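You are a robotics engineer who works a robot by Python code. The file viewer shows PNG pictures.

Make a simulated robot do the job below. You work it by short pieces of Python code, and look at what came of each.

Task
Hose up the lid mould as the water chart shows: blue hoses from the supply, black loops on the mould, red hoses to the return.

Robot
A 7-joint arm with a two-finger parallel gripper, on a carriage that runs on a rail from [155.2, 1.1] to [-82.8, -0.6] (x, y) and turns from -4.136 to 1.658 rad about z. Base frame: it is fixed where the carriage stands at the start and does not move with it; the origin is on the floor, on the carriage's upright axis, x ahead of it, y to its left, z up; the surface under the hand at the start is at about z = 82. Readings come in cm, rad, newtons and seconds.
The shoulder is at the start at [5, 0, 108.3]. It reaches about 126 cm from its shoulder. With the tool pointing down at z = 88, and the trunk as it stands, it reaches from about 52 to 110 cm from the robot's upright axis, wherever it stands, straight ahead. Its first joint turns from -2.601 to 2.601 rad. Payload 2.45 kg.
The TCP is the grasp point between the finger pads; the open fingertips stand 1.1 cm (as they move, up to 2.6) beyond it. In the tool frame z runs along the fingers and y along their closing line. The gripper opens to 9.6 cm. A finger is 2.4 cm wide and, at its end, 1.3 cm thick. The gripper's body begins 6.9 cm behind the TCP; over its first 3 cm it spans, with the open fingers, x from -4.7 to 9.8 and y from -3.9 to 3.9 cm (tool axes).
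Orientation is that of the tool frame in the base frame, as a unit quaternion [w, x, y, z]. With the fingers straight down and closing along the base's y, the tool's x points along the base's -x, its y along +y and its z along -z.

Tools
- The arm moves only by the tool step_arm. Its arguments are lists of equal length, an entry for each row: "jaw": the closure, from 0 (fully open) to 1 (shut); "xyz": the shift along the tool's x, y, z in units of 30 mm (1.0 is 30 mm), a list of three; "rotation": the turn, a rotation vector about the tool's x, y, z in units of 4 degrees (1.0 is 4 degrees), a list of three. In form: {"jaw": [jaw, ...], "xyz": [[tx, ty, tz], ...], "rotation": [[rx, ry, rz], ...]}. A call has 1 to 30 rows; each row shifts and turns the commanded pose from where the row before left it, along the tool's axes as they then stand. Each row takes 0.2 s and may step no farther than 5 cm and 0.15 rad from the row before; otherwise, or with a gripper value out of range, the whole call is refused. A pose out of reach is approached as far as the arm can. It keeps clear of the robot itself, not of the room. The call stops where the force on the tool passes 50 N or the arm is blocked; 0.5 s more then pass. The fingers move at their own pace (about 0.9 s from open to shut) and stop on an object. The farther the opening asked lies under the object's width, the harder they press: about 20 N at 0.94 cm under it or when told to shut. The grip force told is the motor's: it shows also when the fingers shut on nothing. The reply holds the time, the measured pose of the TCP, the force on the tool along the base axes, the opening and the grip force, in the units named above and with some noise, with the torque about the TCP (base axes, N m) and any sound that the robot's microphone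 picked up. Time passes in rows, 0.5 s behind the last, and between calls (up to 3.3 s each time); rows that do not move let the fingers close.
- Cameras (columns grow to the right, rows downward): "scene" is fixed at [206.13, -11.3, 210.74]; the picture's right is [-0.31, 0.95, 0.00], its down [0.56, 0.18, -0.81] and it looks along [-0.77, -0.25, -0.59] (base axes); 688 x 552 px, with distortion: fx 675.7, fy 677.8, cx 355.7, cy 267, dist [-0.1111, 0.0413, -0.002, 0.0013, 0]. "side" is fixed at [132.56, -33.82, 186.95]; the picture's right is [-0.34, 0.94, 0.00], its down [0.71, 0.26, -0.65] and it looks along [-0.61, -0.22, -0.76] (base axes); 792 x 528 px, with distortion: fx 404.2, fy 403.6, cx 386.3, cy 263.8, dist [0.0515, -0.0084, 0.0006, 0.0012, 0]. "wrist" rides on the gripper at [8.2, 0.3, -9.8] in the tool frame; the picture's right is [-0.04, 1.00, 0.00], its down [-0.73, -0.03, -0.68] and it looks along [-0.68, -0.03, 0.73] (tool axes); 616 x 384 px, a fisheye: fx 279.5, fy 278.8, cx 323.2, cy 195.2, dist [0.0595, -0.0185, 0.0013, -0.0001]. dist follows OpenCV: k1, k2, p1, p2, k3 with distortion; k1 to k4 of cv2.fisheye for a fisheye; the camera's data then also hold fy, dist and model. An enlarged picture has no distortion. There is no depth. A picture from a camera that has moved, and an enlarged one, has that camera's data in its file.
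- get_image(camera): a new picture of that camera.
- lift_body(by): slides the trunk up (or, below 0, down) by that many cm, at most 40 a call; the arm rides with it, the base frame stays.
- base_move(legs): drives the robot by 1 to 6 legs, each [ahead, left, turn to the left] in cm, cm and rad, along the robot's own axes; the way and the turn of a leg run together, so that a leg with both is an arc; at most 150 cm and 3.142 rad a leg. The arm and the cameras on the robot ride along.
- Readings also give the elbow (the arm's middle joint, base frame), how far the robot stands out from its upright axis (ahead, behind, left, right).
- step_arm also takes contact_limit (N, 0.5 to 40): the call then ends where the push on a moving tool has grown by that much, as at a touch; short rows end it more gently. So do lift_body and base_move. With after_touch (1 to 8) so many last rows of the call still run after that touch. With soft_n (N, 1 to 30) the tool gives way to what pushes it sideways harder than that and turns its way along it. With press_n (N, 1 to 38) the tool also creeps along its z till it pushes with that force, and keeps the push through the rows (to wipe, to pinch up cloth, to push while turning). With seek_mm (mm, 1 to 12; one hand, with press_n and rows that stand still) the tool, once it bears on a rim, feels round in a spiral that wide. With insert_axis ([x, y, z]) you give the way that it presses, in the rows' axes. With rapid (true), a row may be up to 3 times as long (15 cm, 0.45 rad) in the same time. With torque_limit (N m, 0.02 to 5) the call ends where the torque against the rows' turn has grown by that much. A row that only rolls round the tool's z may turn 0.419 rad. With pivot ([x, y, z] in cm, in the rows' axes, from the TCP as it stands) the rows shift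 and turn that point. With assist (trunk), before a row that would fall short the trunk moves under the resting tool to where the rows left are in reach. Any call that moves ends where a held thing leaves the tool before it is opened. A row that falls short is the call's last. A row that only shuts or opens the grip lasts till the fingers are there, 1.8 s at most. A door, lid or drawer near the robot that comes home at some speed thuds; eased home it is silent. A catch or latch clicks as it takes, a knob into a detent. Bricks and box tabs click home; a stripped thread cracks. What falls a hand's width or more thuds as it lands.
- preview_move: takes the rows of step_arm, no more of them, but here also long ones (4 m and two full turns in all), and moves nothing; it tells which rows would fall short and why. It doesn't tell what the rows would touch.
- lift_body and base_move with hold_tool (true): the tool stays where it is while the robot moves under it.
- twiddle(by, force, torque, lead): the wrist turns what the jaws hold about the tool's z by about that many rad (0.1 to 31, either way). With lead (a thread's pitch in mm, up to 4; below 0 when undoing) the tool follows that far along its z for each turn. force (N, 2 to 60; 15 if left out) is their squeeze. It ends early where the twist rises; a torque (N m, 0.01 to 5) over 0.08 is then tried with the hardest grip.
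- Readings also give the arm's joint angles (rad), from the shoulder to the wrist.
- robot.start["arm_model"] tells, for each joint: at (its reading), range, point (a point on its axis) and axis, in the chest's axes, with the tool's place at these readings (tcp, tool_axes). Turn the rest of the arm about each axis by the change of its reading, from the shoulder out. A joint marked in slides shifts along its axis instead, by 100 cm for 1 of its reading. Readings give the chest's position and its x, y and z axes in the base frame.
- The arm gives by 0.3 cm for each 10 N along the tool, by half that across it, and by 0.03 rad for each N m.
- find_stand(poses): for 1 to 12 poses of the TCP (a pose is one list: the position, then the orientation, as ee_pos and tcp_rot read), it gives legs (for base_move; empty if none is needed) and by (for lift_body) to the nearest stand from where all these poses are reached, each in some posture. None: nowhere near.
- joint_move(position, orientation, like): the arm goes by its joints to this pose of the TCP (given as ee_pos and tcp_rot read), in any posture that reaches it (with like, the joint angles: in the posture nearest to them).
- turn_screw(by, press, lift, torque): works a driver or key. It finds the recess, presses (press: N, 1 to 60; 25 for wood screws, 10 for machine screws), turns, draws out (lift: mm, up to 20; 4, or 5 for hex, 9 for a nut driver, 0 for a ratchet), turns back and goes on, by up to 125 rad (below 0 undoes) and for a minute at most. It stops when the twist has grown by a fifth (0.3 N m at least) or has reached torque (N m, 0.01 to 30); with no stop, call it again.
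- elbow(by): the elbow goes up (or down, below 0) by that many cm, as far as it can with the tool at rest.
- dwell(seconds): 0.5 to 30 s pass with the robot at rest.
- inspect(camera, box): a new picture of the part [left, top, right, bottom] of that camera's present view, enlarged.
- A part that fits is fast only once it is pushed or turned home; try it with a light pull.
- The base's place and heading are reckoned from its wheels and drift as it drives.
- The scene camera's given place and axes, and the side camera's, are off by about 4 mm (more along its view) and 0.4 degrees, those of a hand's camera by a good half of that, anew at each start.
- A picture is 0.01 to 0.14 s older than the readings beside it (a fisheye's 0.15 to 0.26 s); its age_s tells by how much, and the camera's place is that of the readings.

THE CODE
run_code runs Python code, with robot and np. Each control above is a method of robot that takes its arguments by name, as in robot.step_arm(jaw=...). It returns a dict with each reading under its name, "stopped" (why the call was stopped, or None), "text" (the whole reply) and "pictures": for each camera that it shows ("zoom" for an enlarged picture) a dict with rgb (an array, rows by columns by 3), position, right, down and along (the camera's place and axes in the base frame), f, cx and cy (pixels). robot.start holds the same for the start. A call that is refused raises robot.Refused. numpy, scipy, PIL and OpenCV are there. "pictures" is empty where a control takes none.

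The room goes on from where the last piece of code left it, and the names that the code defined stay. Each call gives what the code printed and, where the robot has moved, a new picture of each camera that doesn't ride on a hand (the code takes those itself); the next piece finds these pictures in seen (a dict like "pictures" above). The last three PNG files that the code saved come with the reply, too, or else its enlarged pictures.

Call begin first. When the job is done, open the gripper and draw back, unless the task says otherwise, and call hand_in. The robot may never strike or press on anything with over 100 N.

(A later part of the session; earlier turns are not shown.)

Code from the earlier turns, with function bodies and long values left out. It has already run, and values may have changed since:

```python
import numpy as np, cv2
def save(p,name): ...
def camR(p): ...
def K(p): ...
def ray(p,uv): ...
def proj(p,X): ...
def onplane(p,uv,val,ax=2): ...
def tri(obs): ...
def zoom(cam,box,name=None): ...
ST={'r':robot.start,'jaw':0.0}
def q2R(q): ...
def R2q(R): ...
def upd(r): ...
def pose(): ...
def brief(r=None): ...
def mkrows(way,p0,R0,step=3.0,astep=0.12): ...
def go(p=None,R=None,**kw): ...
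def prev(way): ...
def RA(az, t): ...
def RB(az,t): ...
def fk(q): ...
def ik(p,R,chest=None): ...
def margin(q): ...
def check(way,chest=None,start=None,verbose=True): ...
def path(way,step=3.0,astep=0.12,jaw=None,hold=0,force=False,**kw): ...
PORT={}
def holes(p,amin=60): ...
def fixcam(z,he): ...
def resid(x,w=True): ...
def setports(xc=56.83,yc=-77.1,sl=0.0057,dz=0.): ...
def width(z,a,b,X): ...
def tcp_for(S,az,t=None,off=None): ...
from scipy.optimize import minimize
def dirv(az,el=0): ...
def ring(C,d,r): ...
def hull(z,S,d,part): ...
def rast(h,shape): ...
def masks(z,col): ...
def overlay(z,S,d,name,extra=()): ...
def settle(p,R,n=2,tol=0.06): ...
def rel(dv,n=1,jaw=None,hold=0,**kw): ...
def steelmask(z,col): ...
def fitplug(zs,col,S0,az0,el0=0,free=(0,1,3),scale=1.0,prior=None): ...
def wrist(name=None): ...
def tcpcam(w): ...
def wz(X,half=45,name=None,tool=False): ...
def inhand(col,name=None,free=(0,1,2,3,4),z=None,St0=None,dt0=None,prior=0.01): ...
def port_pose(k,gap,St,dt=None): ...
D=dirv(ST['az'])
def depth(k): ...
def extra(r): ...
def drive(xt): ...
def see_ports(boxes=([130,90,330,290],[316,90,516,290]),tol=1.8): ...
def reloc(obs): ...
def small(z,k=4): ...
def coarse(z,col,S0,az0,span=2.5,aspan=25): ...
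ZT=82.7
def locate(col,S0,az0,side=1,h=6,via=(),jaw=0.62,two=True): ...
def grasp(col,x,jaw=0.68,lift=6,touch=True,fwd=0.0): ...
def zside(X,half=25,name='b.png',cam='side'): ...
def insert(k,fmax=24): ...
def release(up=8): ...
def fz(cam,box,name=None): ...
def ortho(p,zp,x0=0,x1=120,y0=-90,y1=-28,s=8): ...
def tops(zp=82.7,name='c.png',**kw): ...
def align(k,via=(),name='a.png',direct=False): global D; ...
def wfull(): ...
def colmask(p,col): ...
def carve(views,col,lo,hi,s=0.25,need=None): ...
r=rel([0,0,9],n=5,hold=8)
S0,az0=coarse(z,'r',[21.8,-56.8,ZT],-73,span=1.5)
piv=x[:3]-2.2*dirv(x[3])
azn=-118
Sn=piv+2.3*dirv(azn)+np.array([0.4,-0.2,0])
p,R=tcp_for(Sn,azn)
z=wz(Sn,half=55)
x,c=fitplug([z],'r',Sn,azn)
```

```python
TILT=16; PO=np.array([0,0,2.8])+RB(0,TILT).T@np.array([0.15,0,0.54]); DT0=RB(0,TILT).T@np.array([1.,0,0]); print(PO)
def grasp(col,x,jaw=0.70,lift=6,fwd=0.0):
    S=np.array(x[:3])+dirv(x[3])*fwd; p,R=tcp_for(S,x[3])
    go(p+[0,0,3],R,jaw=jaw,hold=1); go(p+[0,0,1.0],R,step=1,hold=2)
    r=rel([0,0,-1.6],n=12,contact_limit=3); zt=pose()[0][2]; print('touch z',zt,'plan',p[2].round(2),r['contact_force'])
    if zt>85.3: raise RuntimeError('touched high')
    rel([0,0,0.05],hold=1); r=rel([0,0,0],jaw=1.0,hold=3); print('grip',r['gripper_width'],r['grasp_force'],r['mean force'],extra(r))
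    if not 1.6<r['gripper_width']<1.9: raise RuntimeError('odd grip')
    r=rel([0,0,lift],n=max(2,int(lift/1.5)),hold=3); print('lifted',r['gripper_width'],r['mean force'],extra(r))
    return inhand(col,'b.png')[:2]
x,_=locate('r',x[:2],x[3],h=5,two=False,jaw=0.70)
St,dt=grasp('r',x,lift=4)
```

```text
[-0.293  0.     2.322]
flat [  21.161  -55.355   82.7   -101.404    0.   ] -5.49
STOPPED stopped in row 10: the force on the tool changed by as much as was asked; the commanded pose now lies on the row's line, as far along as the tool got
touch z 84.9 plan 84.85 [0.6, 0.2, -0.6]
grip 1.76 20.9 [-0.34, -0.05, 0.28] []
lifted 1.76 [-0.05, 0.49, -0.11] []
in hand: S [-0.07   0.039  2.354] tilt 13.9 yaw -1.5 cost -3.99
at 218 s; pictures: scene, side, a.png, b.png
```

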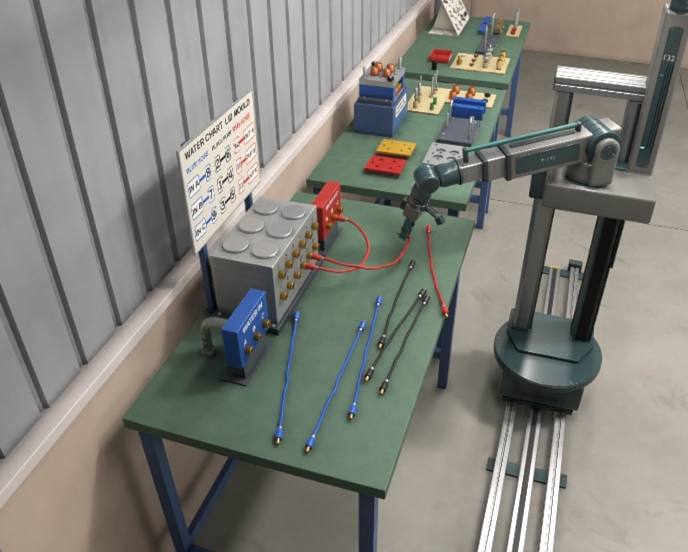

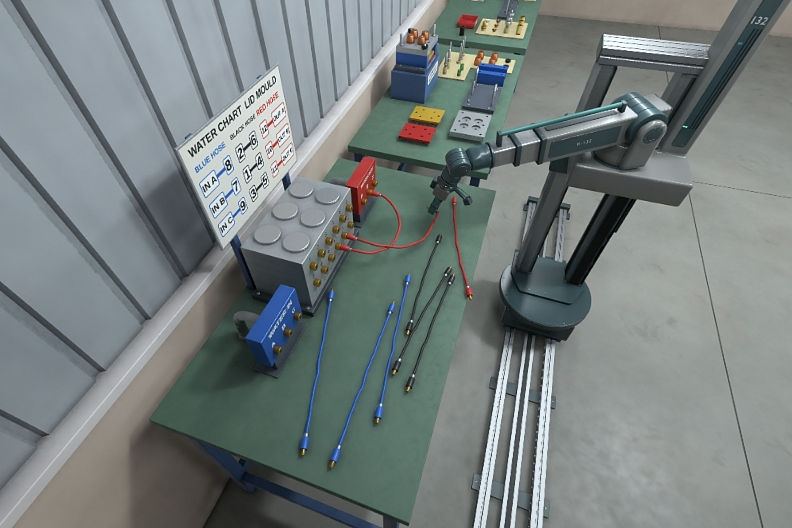

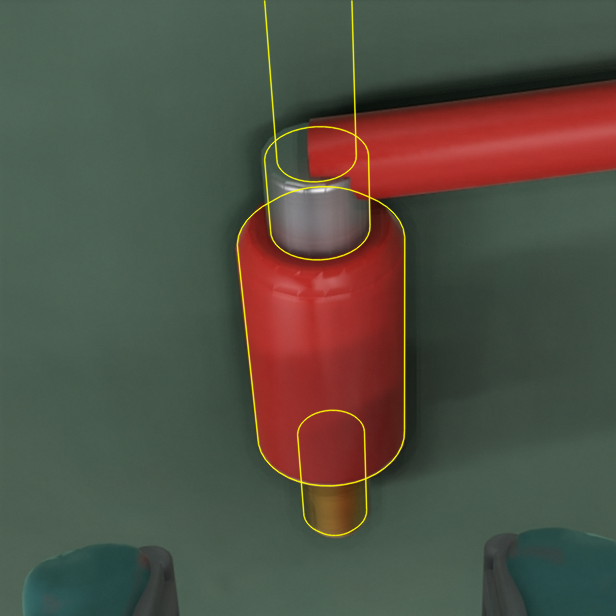

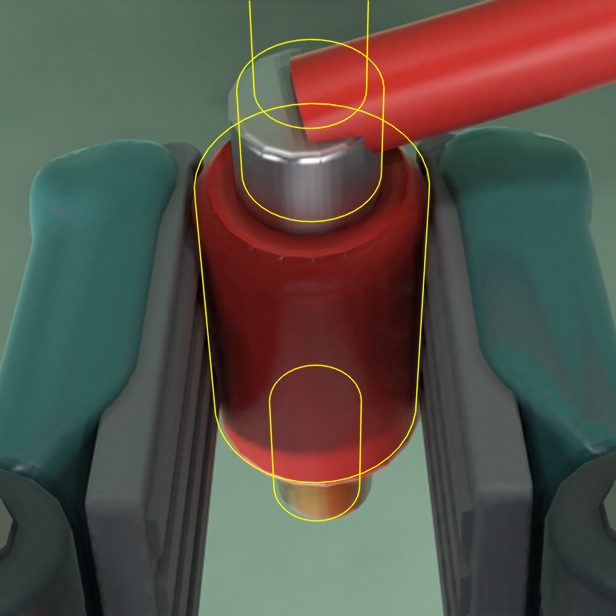

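```python
def inhand(col,name=None,z=None,St0=None,dt0=None,prior=0.004,hose=True,nip=1.5):
    St0=PO if St0 is None else St0; dt0=DT0 if dt0 is None else dt0
    if z is None: z=wz(PO,half=48,tool=True)
    p,R=z['tcp']; m,g=masks(z,col); st=steelmask(z,col); k=(14.7/z['f'])**2; t0=np.degrees(np.arctan2(dt0[2],-dt0[0])); sc=np.array([.2,.1,.2,3])
    def un(v):
        x=np.r_[St0,t0]+v*sc; t=np.radians(x[3]); d=np.array([-np.cos(t),0.007,np.sin(t)]); return x[:3],d/np.linalg.norm(d),x[3]
    def cost(v):
        S,d,_=un(v); S=p+R@S; d=R@d
        s,n,f,h=[rast(hull(z,S,d,q),m.shape) for q in('sleeve','nip','fer','hose')]
        if not hose:
            e=ring(S-2.2*d,d,0.53); h=rast(cv2.convexHull(proj(z,e).astype(np.float32)).reshape(-1,2),m.shape)
        n&=~s; s&=~(f|h); f&=~h; sh=(s|h) if hose else s
        c=(2*(m&sh).sum()-sh.sum())+nip*(2*(g&n).sum()-n.sum())+(2*(st&f).sum()-f.sum())
        return -k*c+prior*np.sum(v**2)
    v=np.zeros(4)
    for s_ in(1,0.5,0.25):
        res=minimize(cost,v,method='Nelder-Mead',options=dict(initial_simplex=np.vstack([v,v+s_*np.eye(4)]),xatol=0.01,fatol=1e-3)); v=res.x
    St,dt,t=un(v); overlay(z,p+R@St,R@dt,name); print('in hand: S',St,'tilt %.1f cost %.2f'%(t,res.fun)); return St,dt,z
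St,dt,zh=inhand('r','c.png',hose=False)
align('OC',via=[tcp_for([20,-57,94],-98),tcp_for([19.5,-66,94],-92)]); zside(PORT['OC']+[10,10,0],45);
```

```text
in hand: S [-0.036  0.036  2.316] tilt 13.5 cost -4.52
t 222.9 pos [20.13, -71.58, 94.12] F [0.0, 0.8, -1.7] T [-0.01, -0.01, 0.03] w 1.76 g 19.8 q [1.213, 1.531, 0.126, 0.126, -0.087, -1.309, 0.382] stop None {}
OC hole [ 20.409 -77.345  91.89 ] model [ 20.351 -77.345  91.841] gap 2.34 lateral [ 0.131  0.001 -0.118]
at 223 s; pictures: scene, side, c.png, a.png, b.png
```

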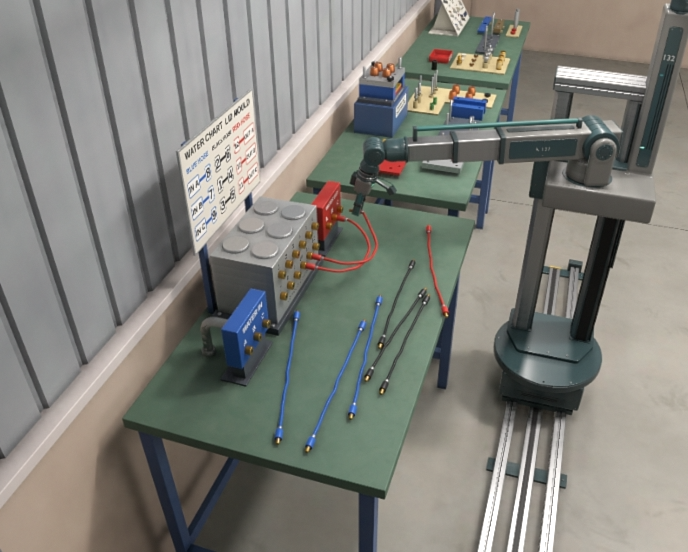

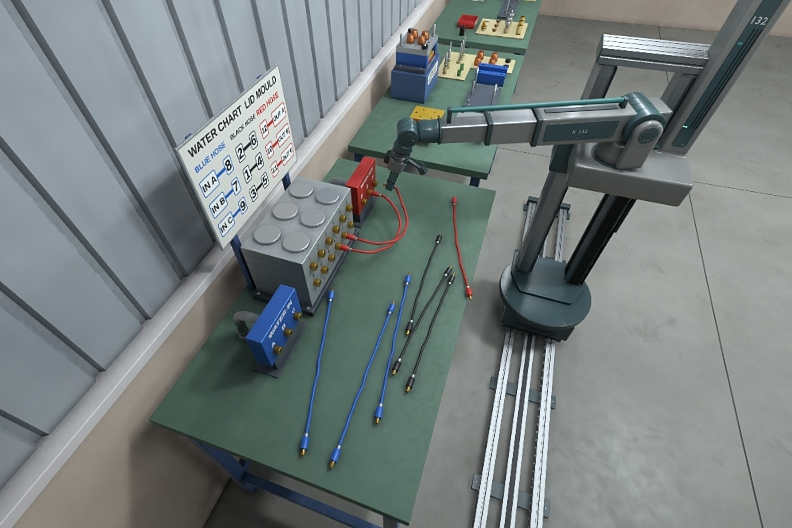

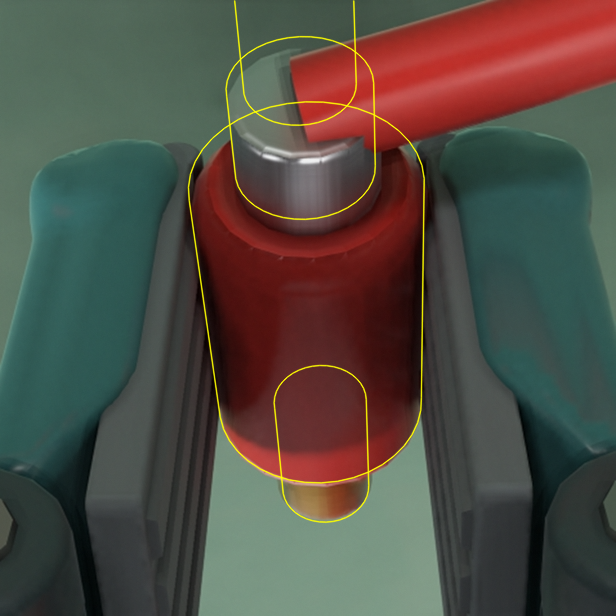

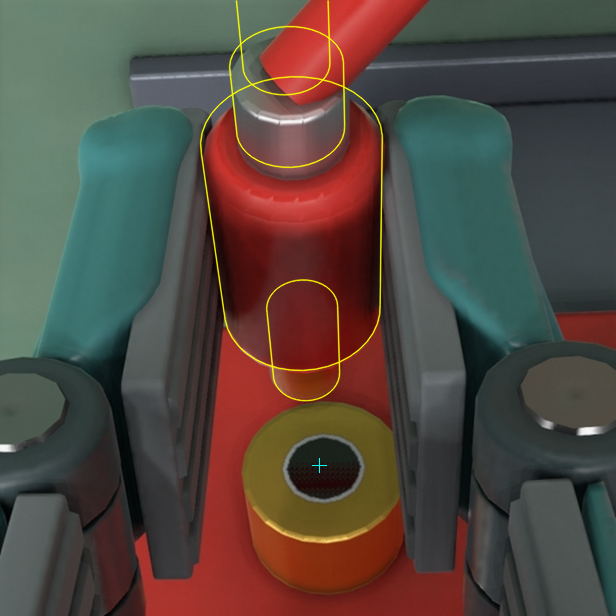

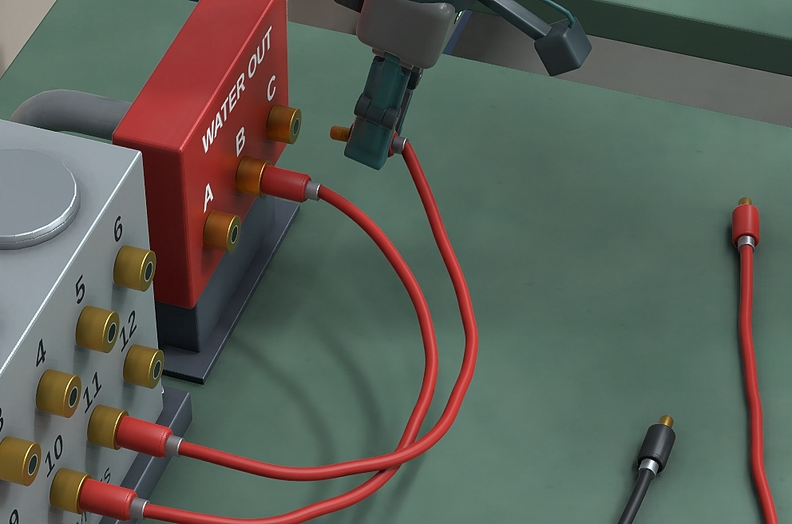

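```python
ok=insert('OC')
z=wz(PO,half=62,tool=True,name='a.png')
if ok: release(12)
zside(PORT['OB']+[0,4,0],22);
```

```text
STOPPED stopped in row 12: the force on the tool changed by as much as was asked; the commanded pose now lies on the row's line, as far along as the tool got
first stop (0.4, array([-0.01, -0.  ,  0.05])) [0.1, 0.2, 0.6]
0.39 [-1.22, 3.73, -0.16]  | 0.43 [-0.44, 6.08, -0.15]  | 0.75 [-0.39, 5.08, -1.03]  | 0.86 [-0.41, 7.55, -1.07]  | 0.82 [-0.04, 10.56, -0.65]  | 0.92 [0.51, 12.61, -0.55]  | 0.97 [0.05, 15.27, -0.98]  | 1.24 [1.01, 15.72, -1.38] ['heard: snap'] | 
pull 6.3 N depth 1.34 was 1.24 [] HOLDS
t 238.8 pos [20.11, -69.77, 106.15] F [-0.1, 0.4, -0.4] T [0.0, 0.01, -0.01] w 2.88 g 0.0 q [1.204, 1.7, 0.12, 0.12, -0.086, -1.477, 0.37] stop None {}
at 239 s; pictures: scene, side, a.png, b.png
```

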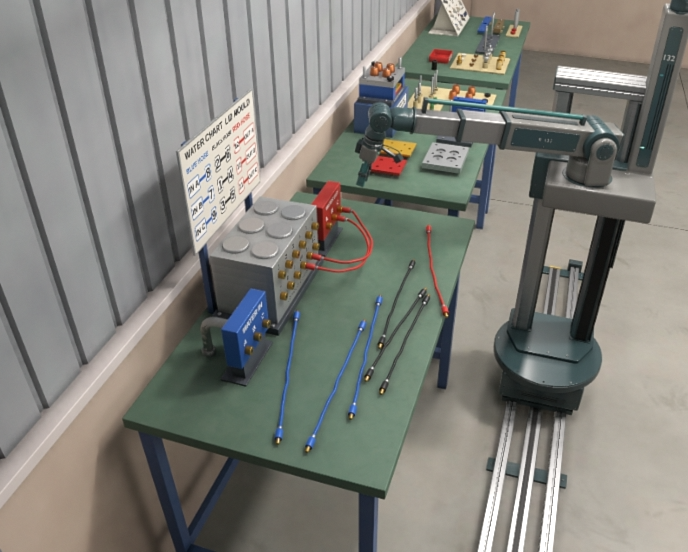

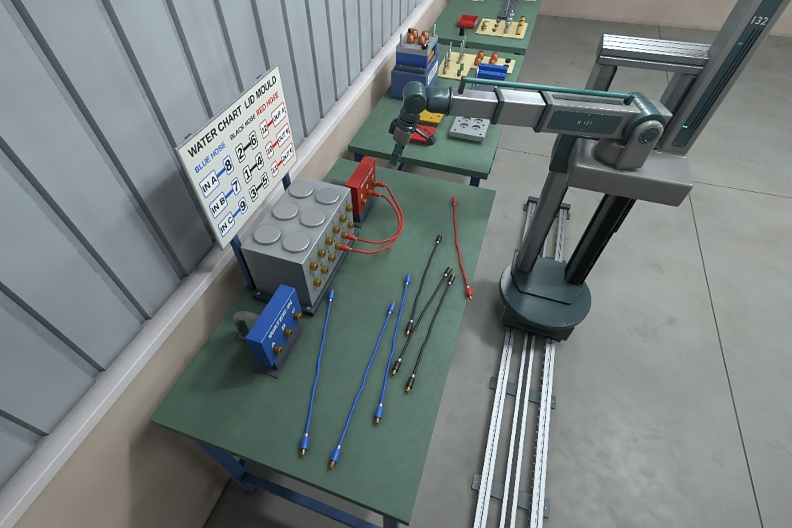

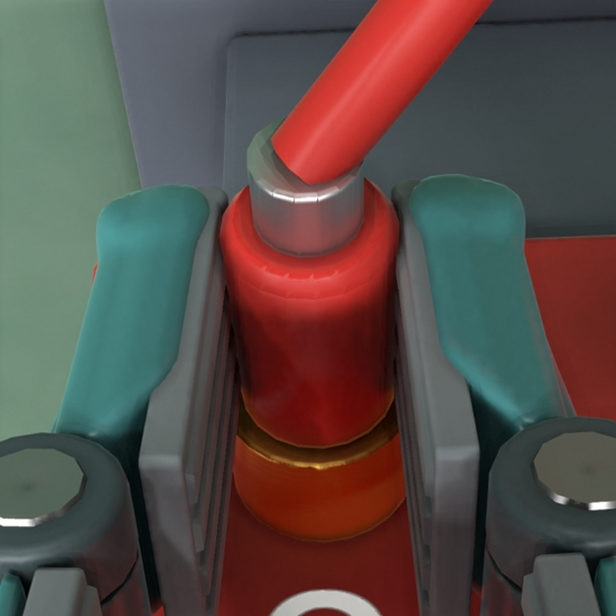

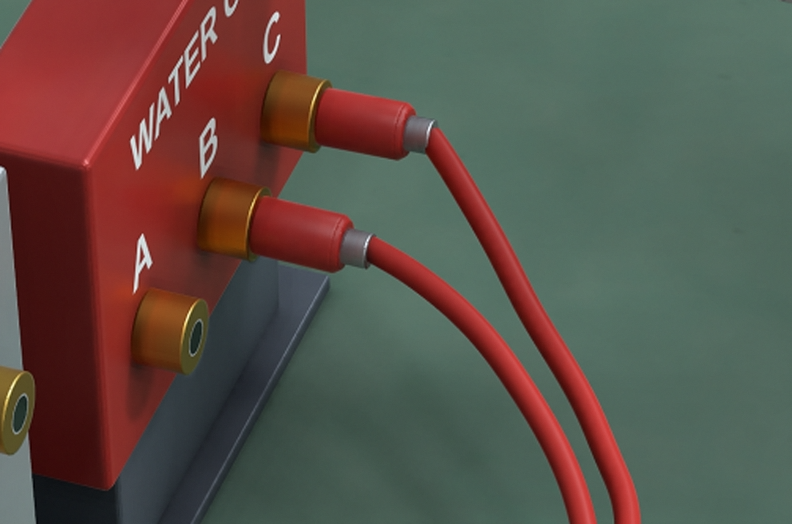

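```python
SOUNDS=[]
def upd(r):
    if 'ee_pos' in r: ST['r']=r
    for l in r.get('text','').split('\n'):
        if 'heard' in l or 'left the' in l or 'slip' in l:
            SOUNDS.append((r.get('clock'),l))
            if 'snap' not in l: print('!!',l)
    return r
x,x5=locate('r',[50.8,-35.0],27,h=6,side=-1,via=[([35,-52,104],RB(-40,16))],jaw=0.62)
```

```text
flat [ 51.053 -34.735  82.7    23.341   0.   ] -9.57
free [ 51.318 -34.6    82.337  23.757   1.449] -20.94
at 245 s; pictures: scene, side, a.png
```

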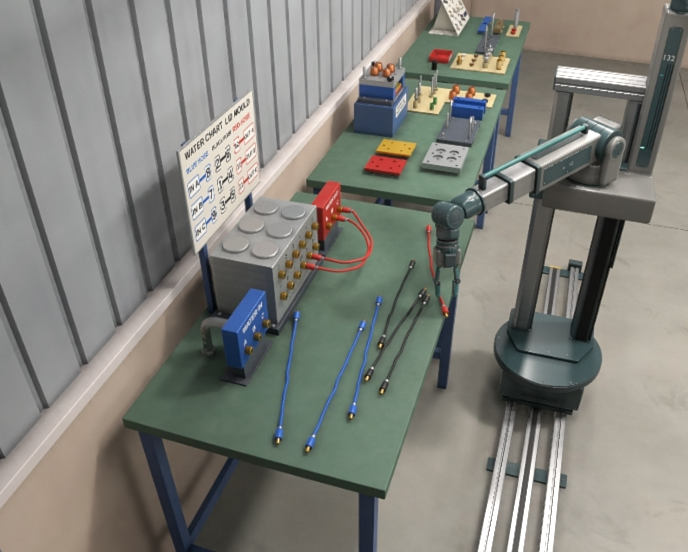

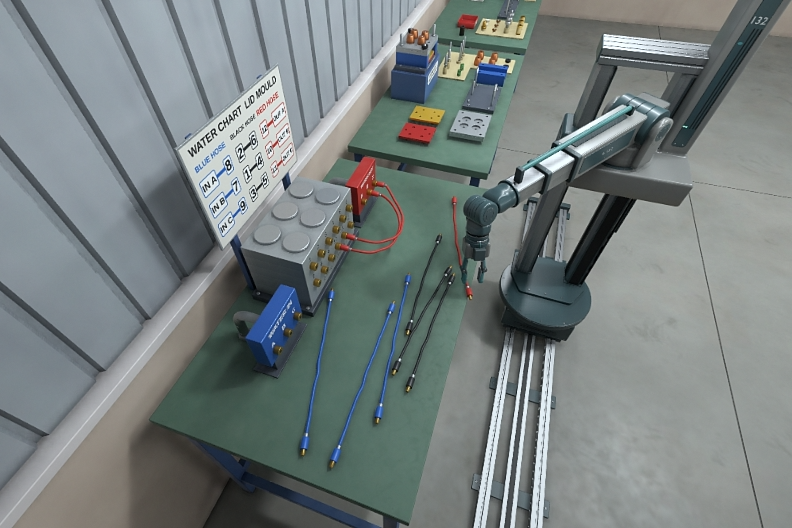

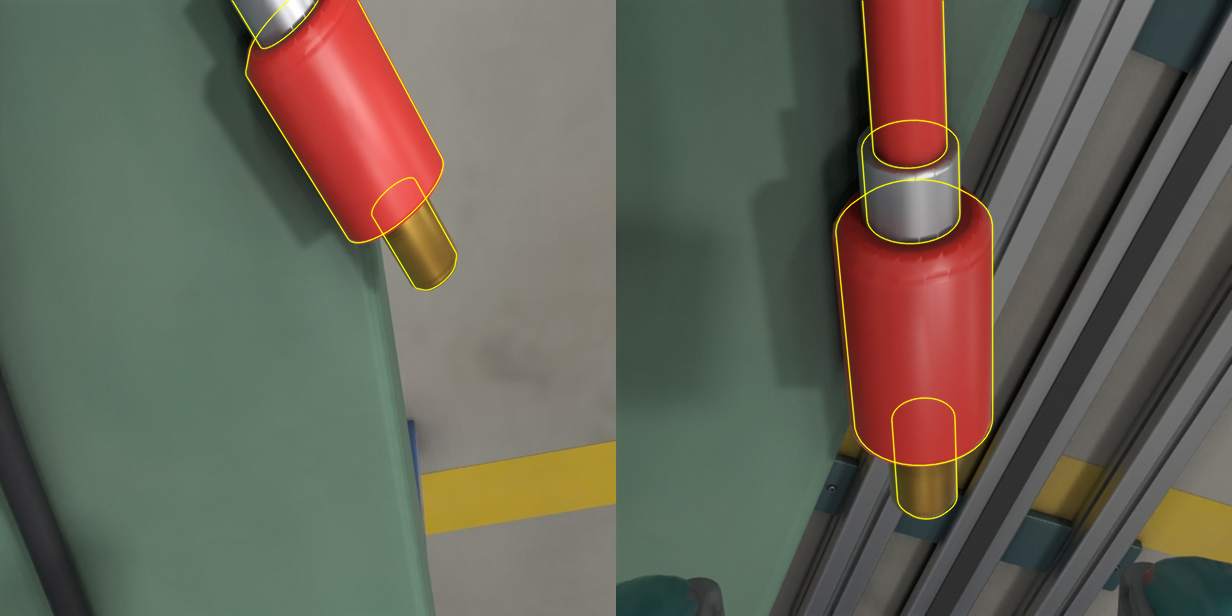

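```python
def grasp(col,x,jaw=0.70,lift=6,fwd=0.0,hose=True):
    S=np.array(x[:3])+dirv(x[3])*fwd; p,R=tcp_for(S,x[3])
    go(p+[0,0,3],R,jaw=jaw,hold=1); go(p+[0,0,1.0],R,step=1,hold=2)
    r=rel([0,0,-1.6],n=12,contact_limit=3); zt=pose()[0][2]; print('touch z',zt,'plan',p[2].round(2),r['contact_force'])
    if zt>85.3: raise RuntimeError('touched high')
    rel([0,0,0.2],hold=3)
    z=wz(PO,half=52,tool=True); pc,Rc=z['tcp']; S0=pc+Rc@PO-[0,0,0.15]; xx,c=fitplug([z],col,S0,x[3],scale=0.5); overlay(z,xx[:3],dirv(xx[3]),'a.png')
    e=xx[:3]-S0; print('offset at table: along %.2f across %.2f daz %.1f cost %.2f'%(e@dirv(x[3]),e@dirv(x[3]+90),xx[3]-x[3],c))
    if np.linalg.norm(e)>0.9: raise RuntimeError('plug not where expected')
    rel(e,hold=1); rel([0,0,-0.15],hold=1); r=rel([0,0,0],jaw=1.0,hold=3); print('grip',r['gripper_width'],r['grasp_force'],r['mean force'],extra(r))
    if not 1.6<r['gripper_width']<1.9: raise RuntimeError('odd grip')
    r=rel([0,0,lift],n=max(2,int(lift/1.5)),hold=3); print('lifted',r['gripper_width'],r['mean force'],extra(r))
    return inhand(col,'b.png',hose=hose)[:2]
St,dt=grasp('r',(x+x5)/2*[1,1,0,1,0]+[0,0,ZT,0,0],lift=4)
```

```text
STOPPED stopped in row 9: the force on the tool changed by as much as was asked; the commanded pose now lies on the row's line, as far along as the tool got
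touch z 84.93 plan 84.85 [0.5, 0.4, 0.6]
offset at table: along -0.03 across 0.00 daz -0.2 cost -5.87
grip 1.82 20.3 [-0.01, -0.12, 0.23] []
lifted 1.82 [0.15, -0.15, 0.04] []
in hand: S [-0.361  0.08   2.503] tilt 16.0 cost -5.80
at 253 s; pictures: scene, side, a.png, b.png
```

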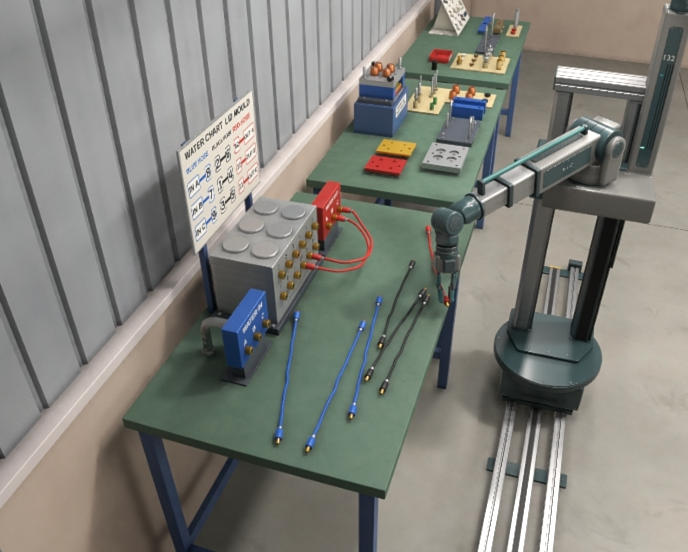

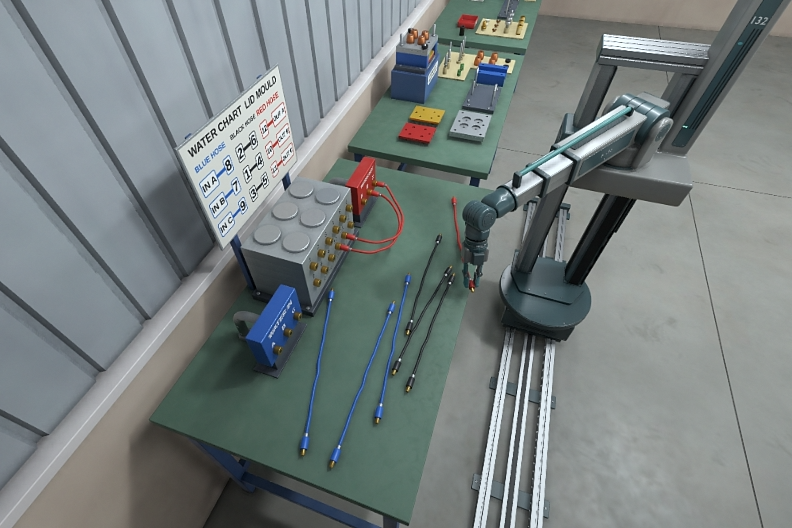

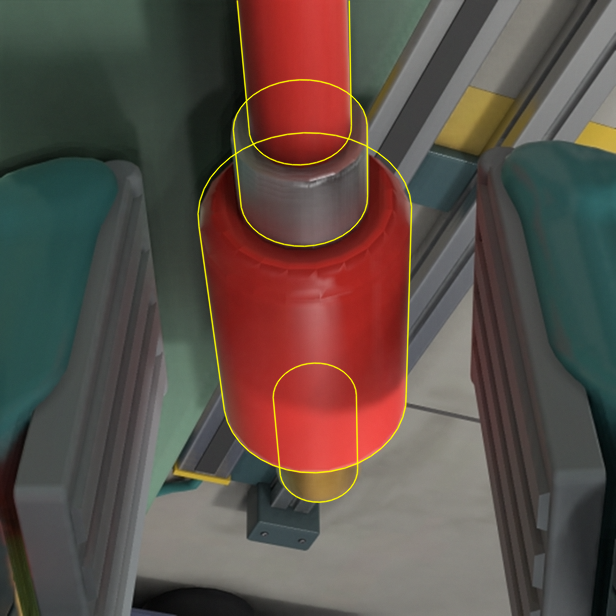

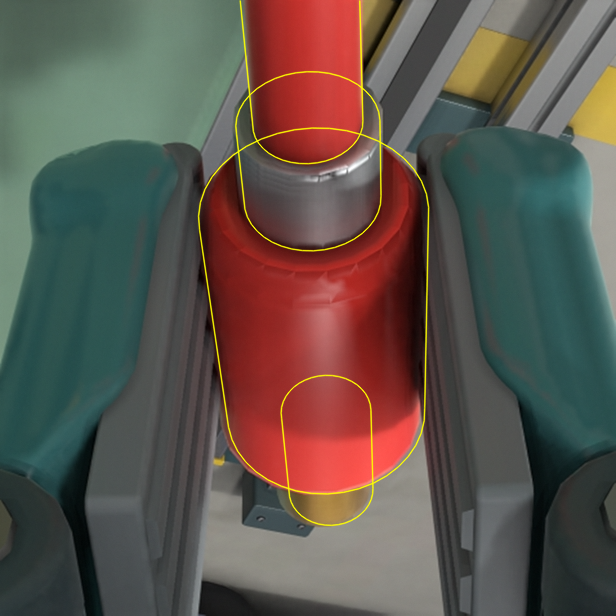

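```python
path([tcp_for([50,-37,93],20),tcp_for([48,-55,96],0)],step=1.5,astep=0.08,hold=3); i1=zside([25,-52,83],55,None)
path([tcp_for([46,-63,96],-45),tcp_for([43.8,-68.5,94],-89)],step=1.2,astep=0.07,hold=4); i2=zside([25,-52,83],55,None)
save(np.vstack([i1['rgb'],i2['rgb']]),'c.png')
St,dt,zh=inhand('r','b.png',St0=St,dt0=dt)
align(12,direct=True)
```

```text
in hand: S [-0.351  0.042  2.502] tilt 16.6 cost -5.47
t 264.6 pos [43.95, -70.82, 94.07] F [0.5, -0.2, -0.5] T [0.01, 0.01, 0.07] w 1.72 g 20.0 q [0.93, 1.531, 0.176, 0.176, -0.169, -1.306, 0.654] stop None {}
12 hole [ 43.844 -77.166  91.928] model [ 43.851 -77.166  91.841] gap 2.52 lateral [-0.187 -0.001  0.112]
at 265 s; pictures: scene, side, c.png, b.png, a.png
```

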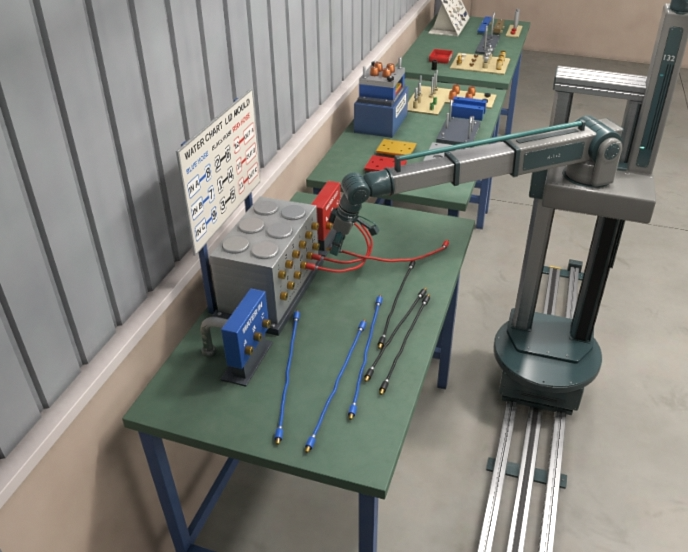

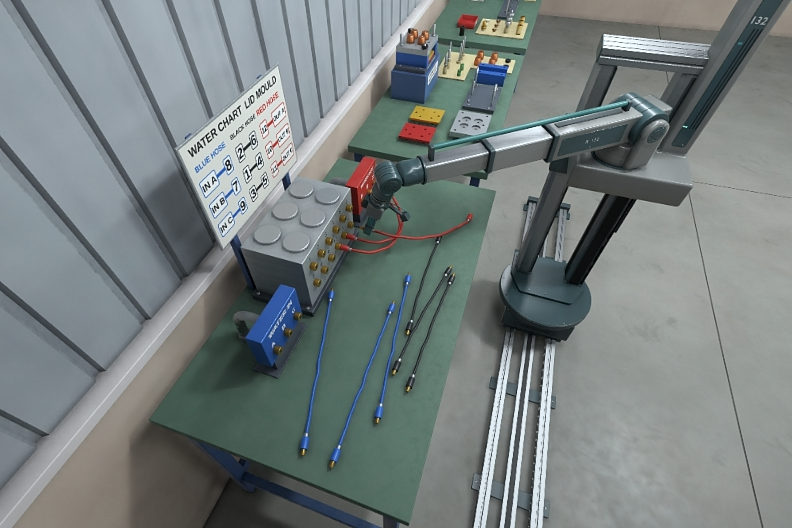

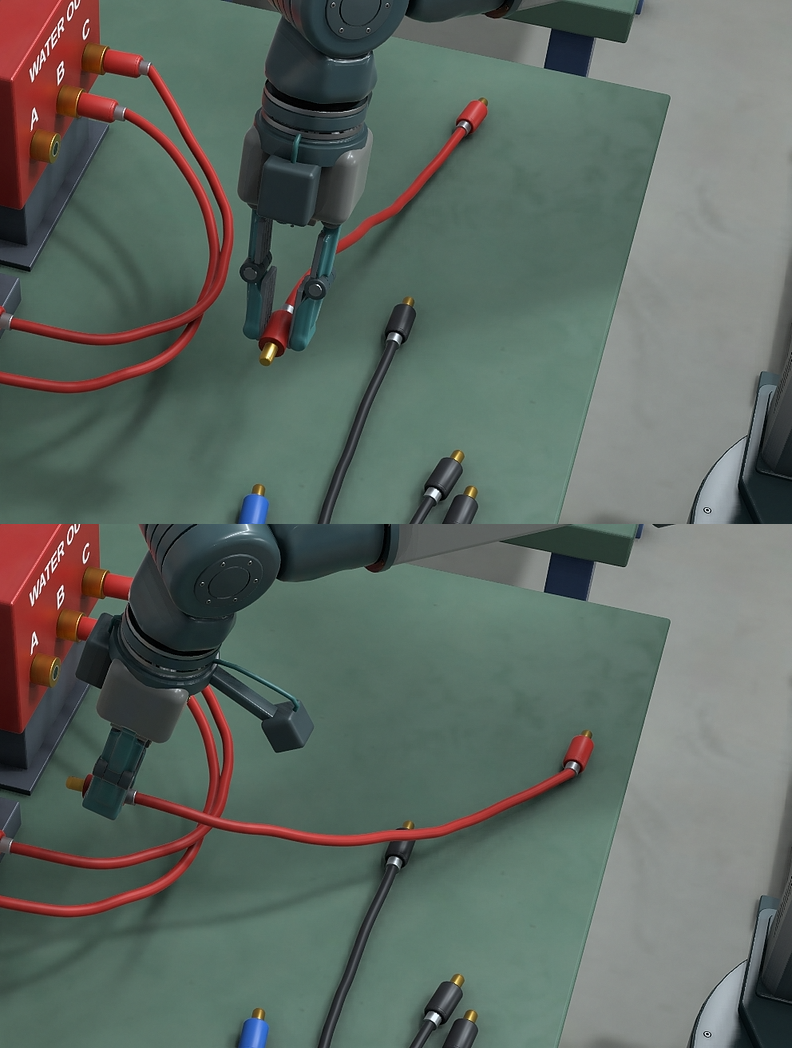

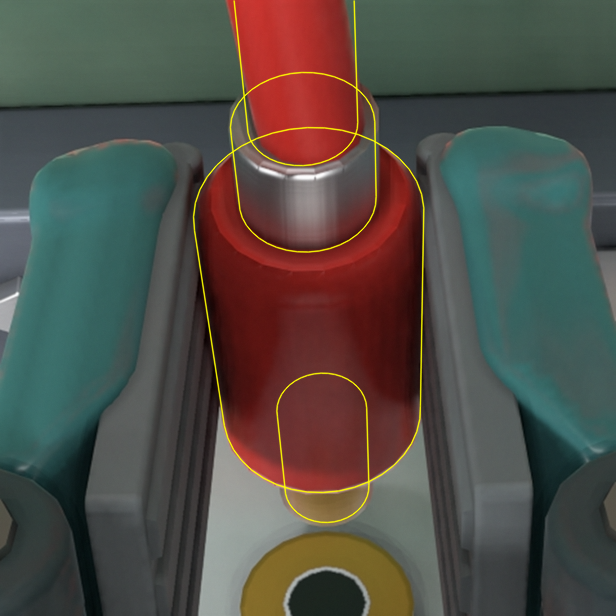

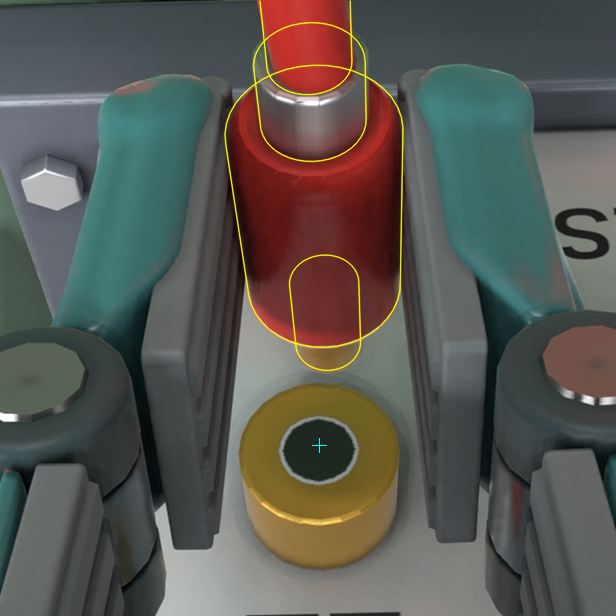

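```python
ok=insert(12)
z=wz(PO,half=62,tool=True,name='a.png')
if ok: release(12)
zside([25,-50,83],45); A,B=tops(x1=70)
```

```text
STOPPED stopped in row 10: the force on the tool changed by as much as was asked; the commanded pose now lies on the row's line, as far along as the tool got
first stop (0.15, array([-0.07, -0.  ,  0.2 ])) [0.3, 1.8, -1.2]
NOT ENTERED
at 268 s; pictures: scene, side, a.png, b.png, c.png
```

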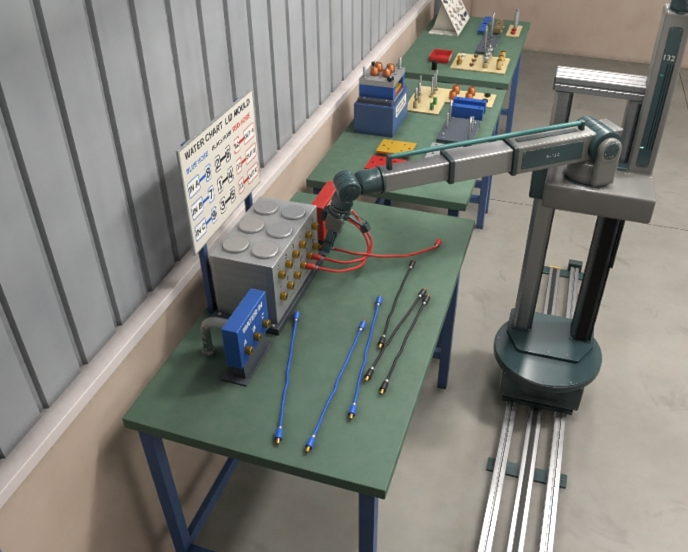

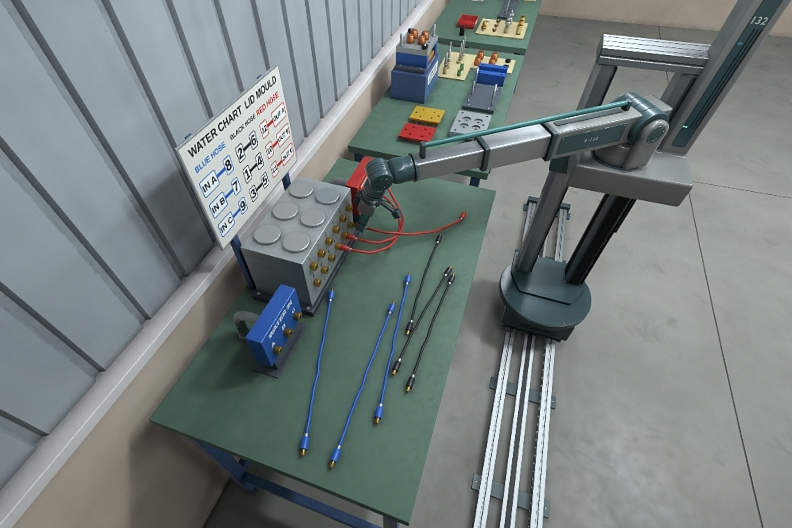

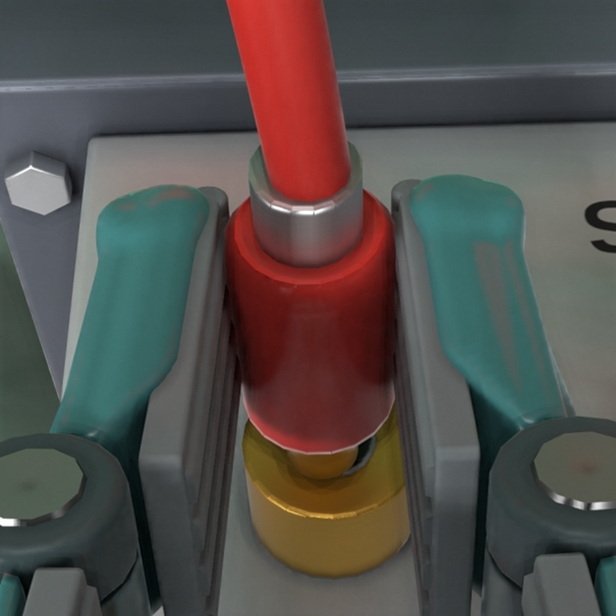

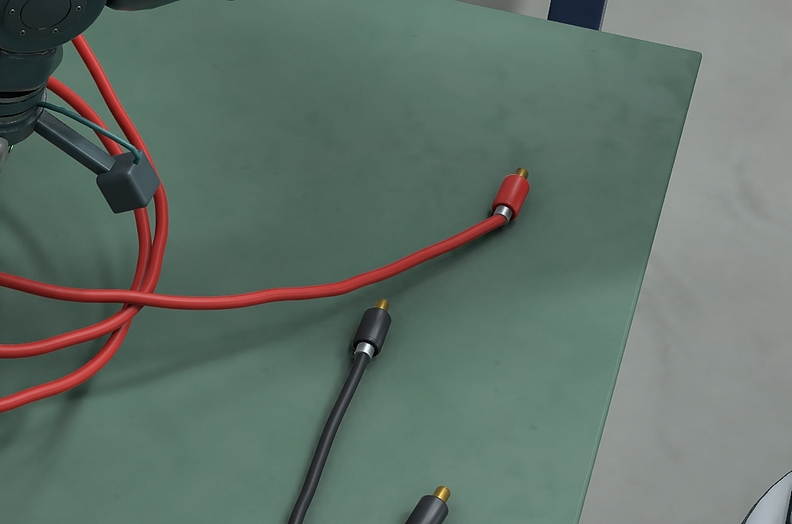

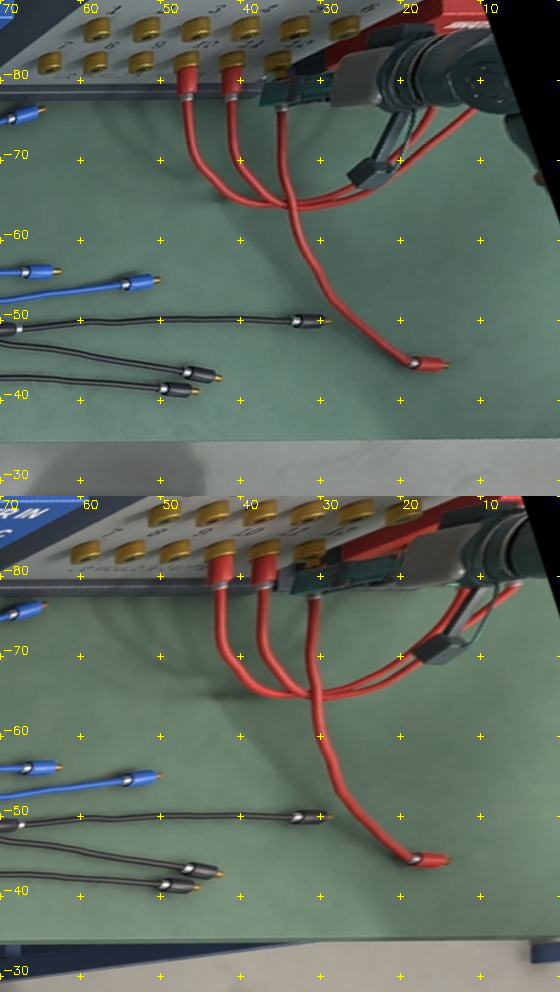

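```python
rel(-D*0.6,hold=1); ST['al']=(12,0.6,np.array([0.14,0,-0.17]))
ok=insert(12)
z=wz(PO,half=62,tool=True,name='a.png')
if ok: release(12)
A,B=tops(x1=70)
```

```text
STOPPED stopped in row 11: the force on the tool changed by as much as was asked; the commanded pose now lies on the row's line, as far along as the tool got
first stop (0.57, array([-0.01, -0.  , -0.11])) [-0.2, 0.3, -0.9]
0.58 [-0.32, 1.99, -2.17]  | 0.57 [0.59, 5.12, -2.11]  | 0.88 [-0.64, 3.99, -1.1]  | 0.96 [-0.66, 6.19, -0.92]  | 1.01 [-0.25, 8.57, -1.17]  | 1.0 [-0.34, 10.9, -1.36]  | 1.04 [-0.04, 12.81, -1.16]  | 1.18 [-0.09, 15.05, -0.97]  | 1.55 [-0.34, 12.74, -1.76] ['heard: snap'] | 1.57 [-0.41, 15.26, -1.09]  | 1.57 [-0.1, 18.13, -2.09]  | 
pull 4.3 N depth 1.57 was 1.57 [] HOLDS
t 287.7 pos [43.61, -69.36, 105.99] F [0.3, -0.3, 1.0] T [0.0, -0.01, 0.0] w 2.88 g 0.0 q [0.922, 1.679, 0.171, 0.171, -0.166, -1.456, 0.644] stop None {}
at 288 s; pictures: scene, side, a.png, c.png
```

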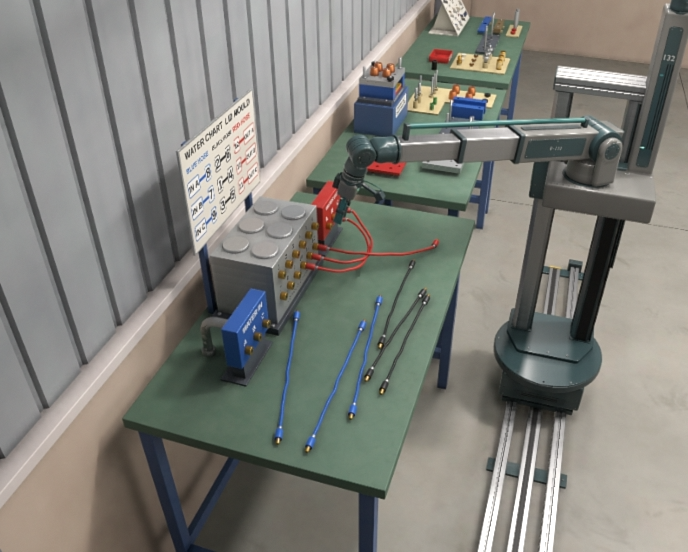

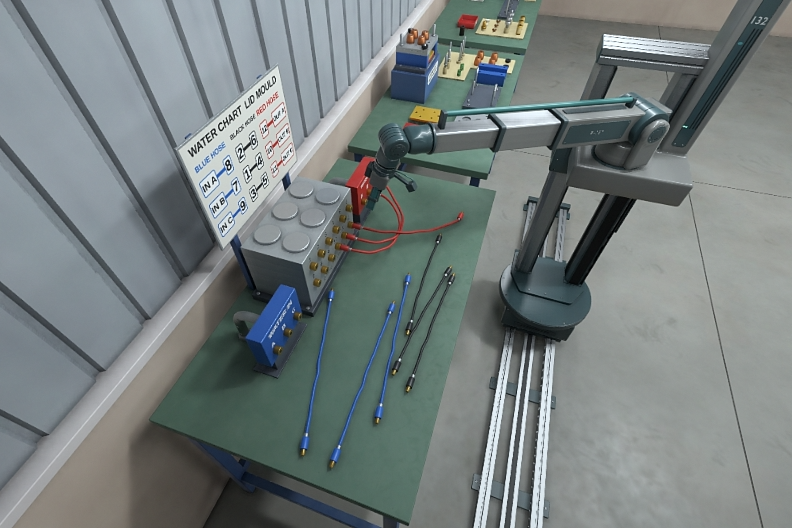

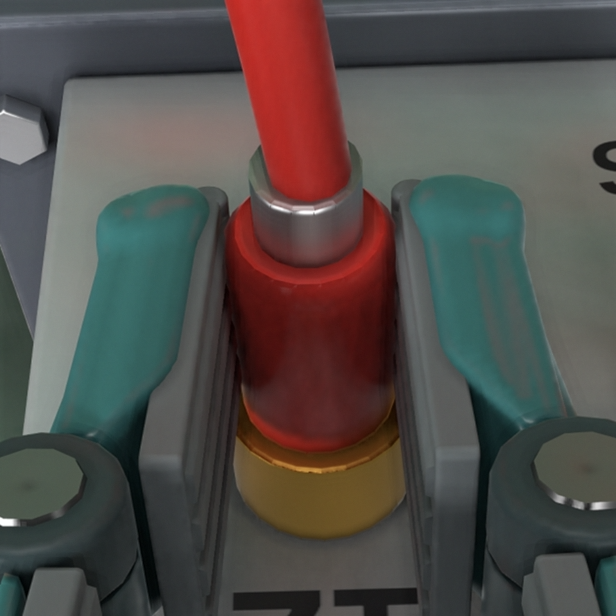

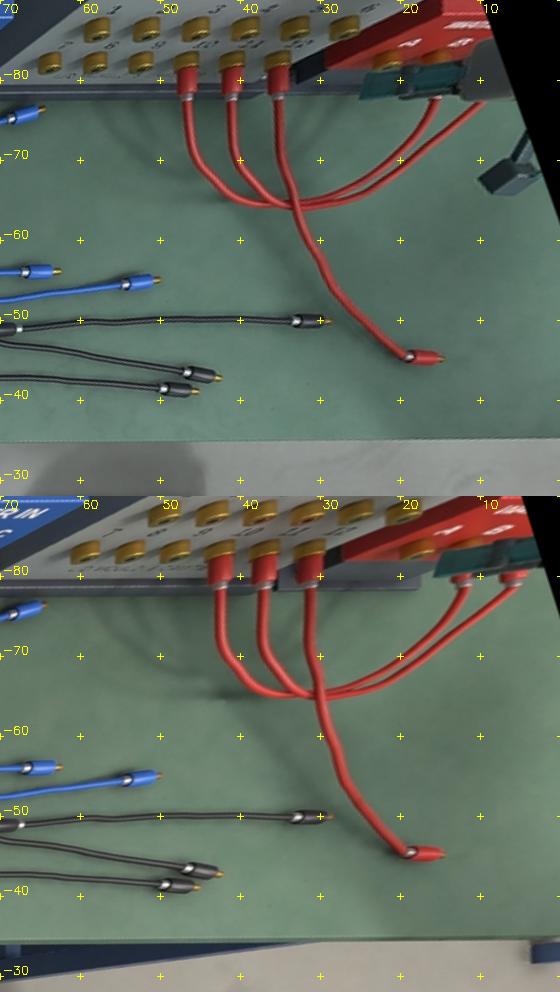

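```python
x,_=locate('r',[17,-45.3],-183,h=6,two=False,via=[([28,-52,103],RB(-135,16))],jaw=0.66)
St,dt=grasp('r',x,lift=4,hose=False)
```

```text
flat [  17.285  -45.221   82.7   -185.72     0.   ] -7.81
STOPPED stopped in row 11: the force on the tool changed by as much as was asked; the commanded pose now lies on the row's line, as far along as the tool got
touch z 84.83 plan 84.85 [0.0, 0.3, 1.0]
offset at table: along 0.15 across -0.04 daz -0.2 cost -4.85
grip 1.79 19.9 [0.17, 0.05, 0.41] []
lifted 1.79 [0.06, 0.25, 0.35] []
in hand: S [-0.341  0.038  2.402] tilt 14.7 cost -4.69
at 301 s; pictures: scene, side, a.png, b.png
```

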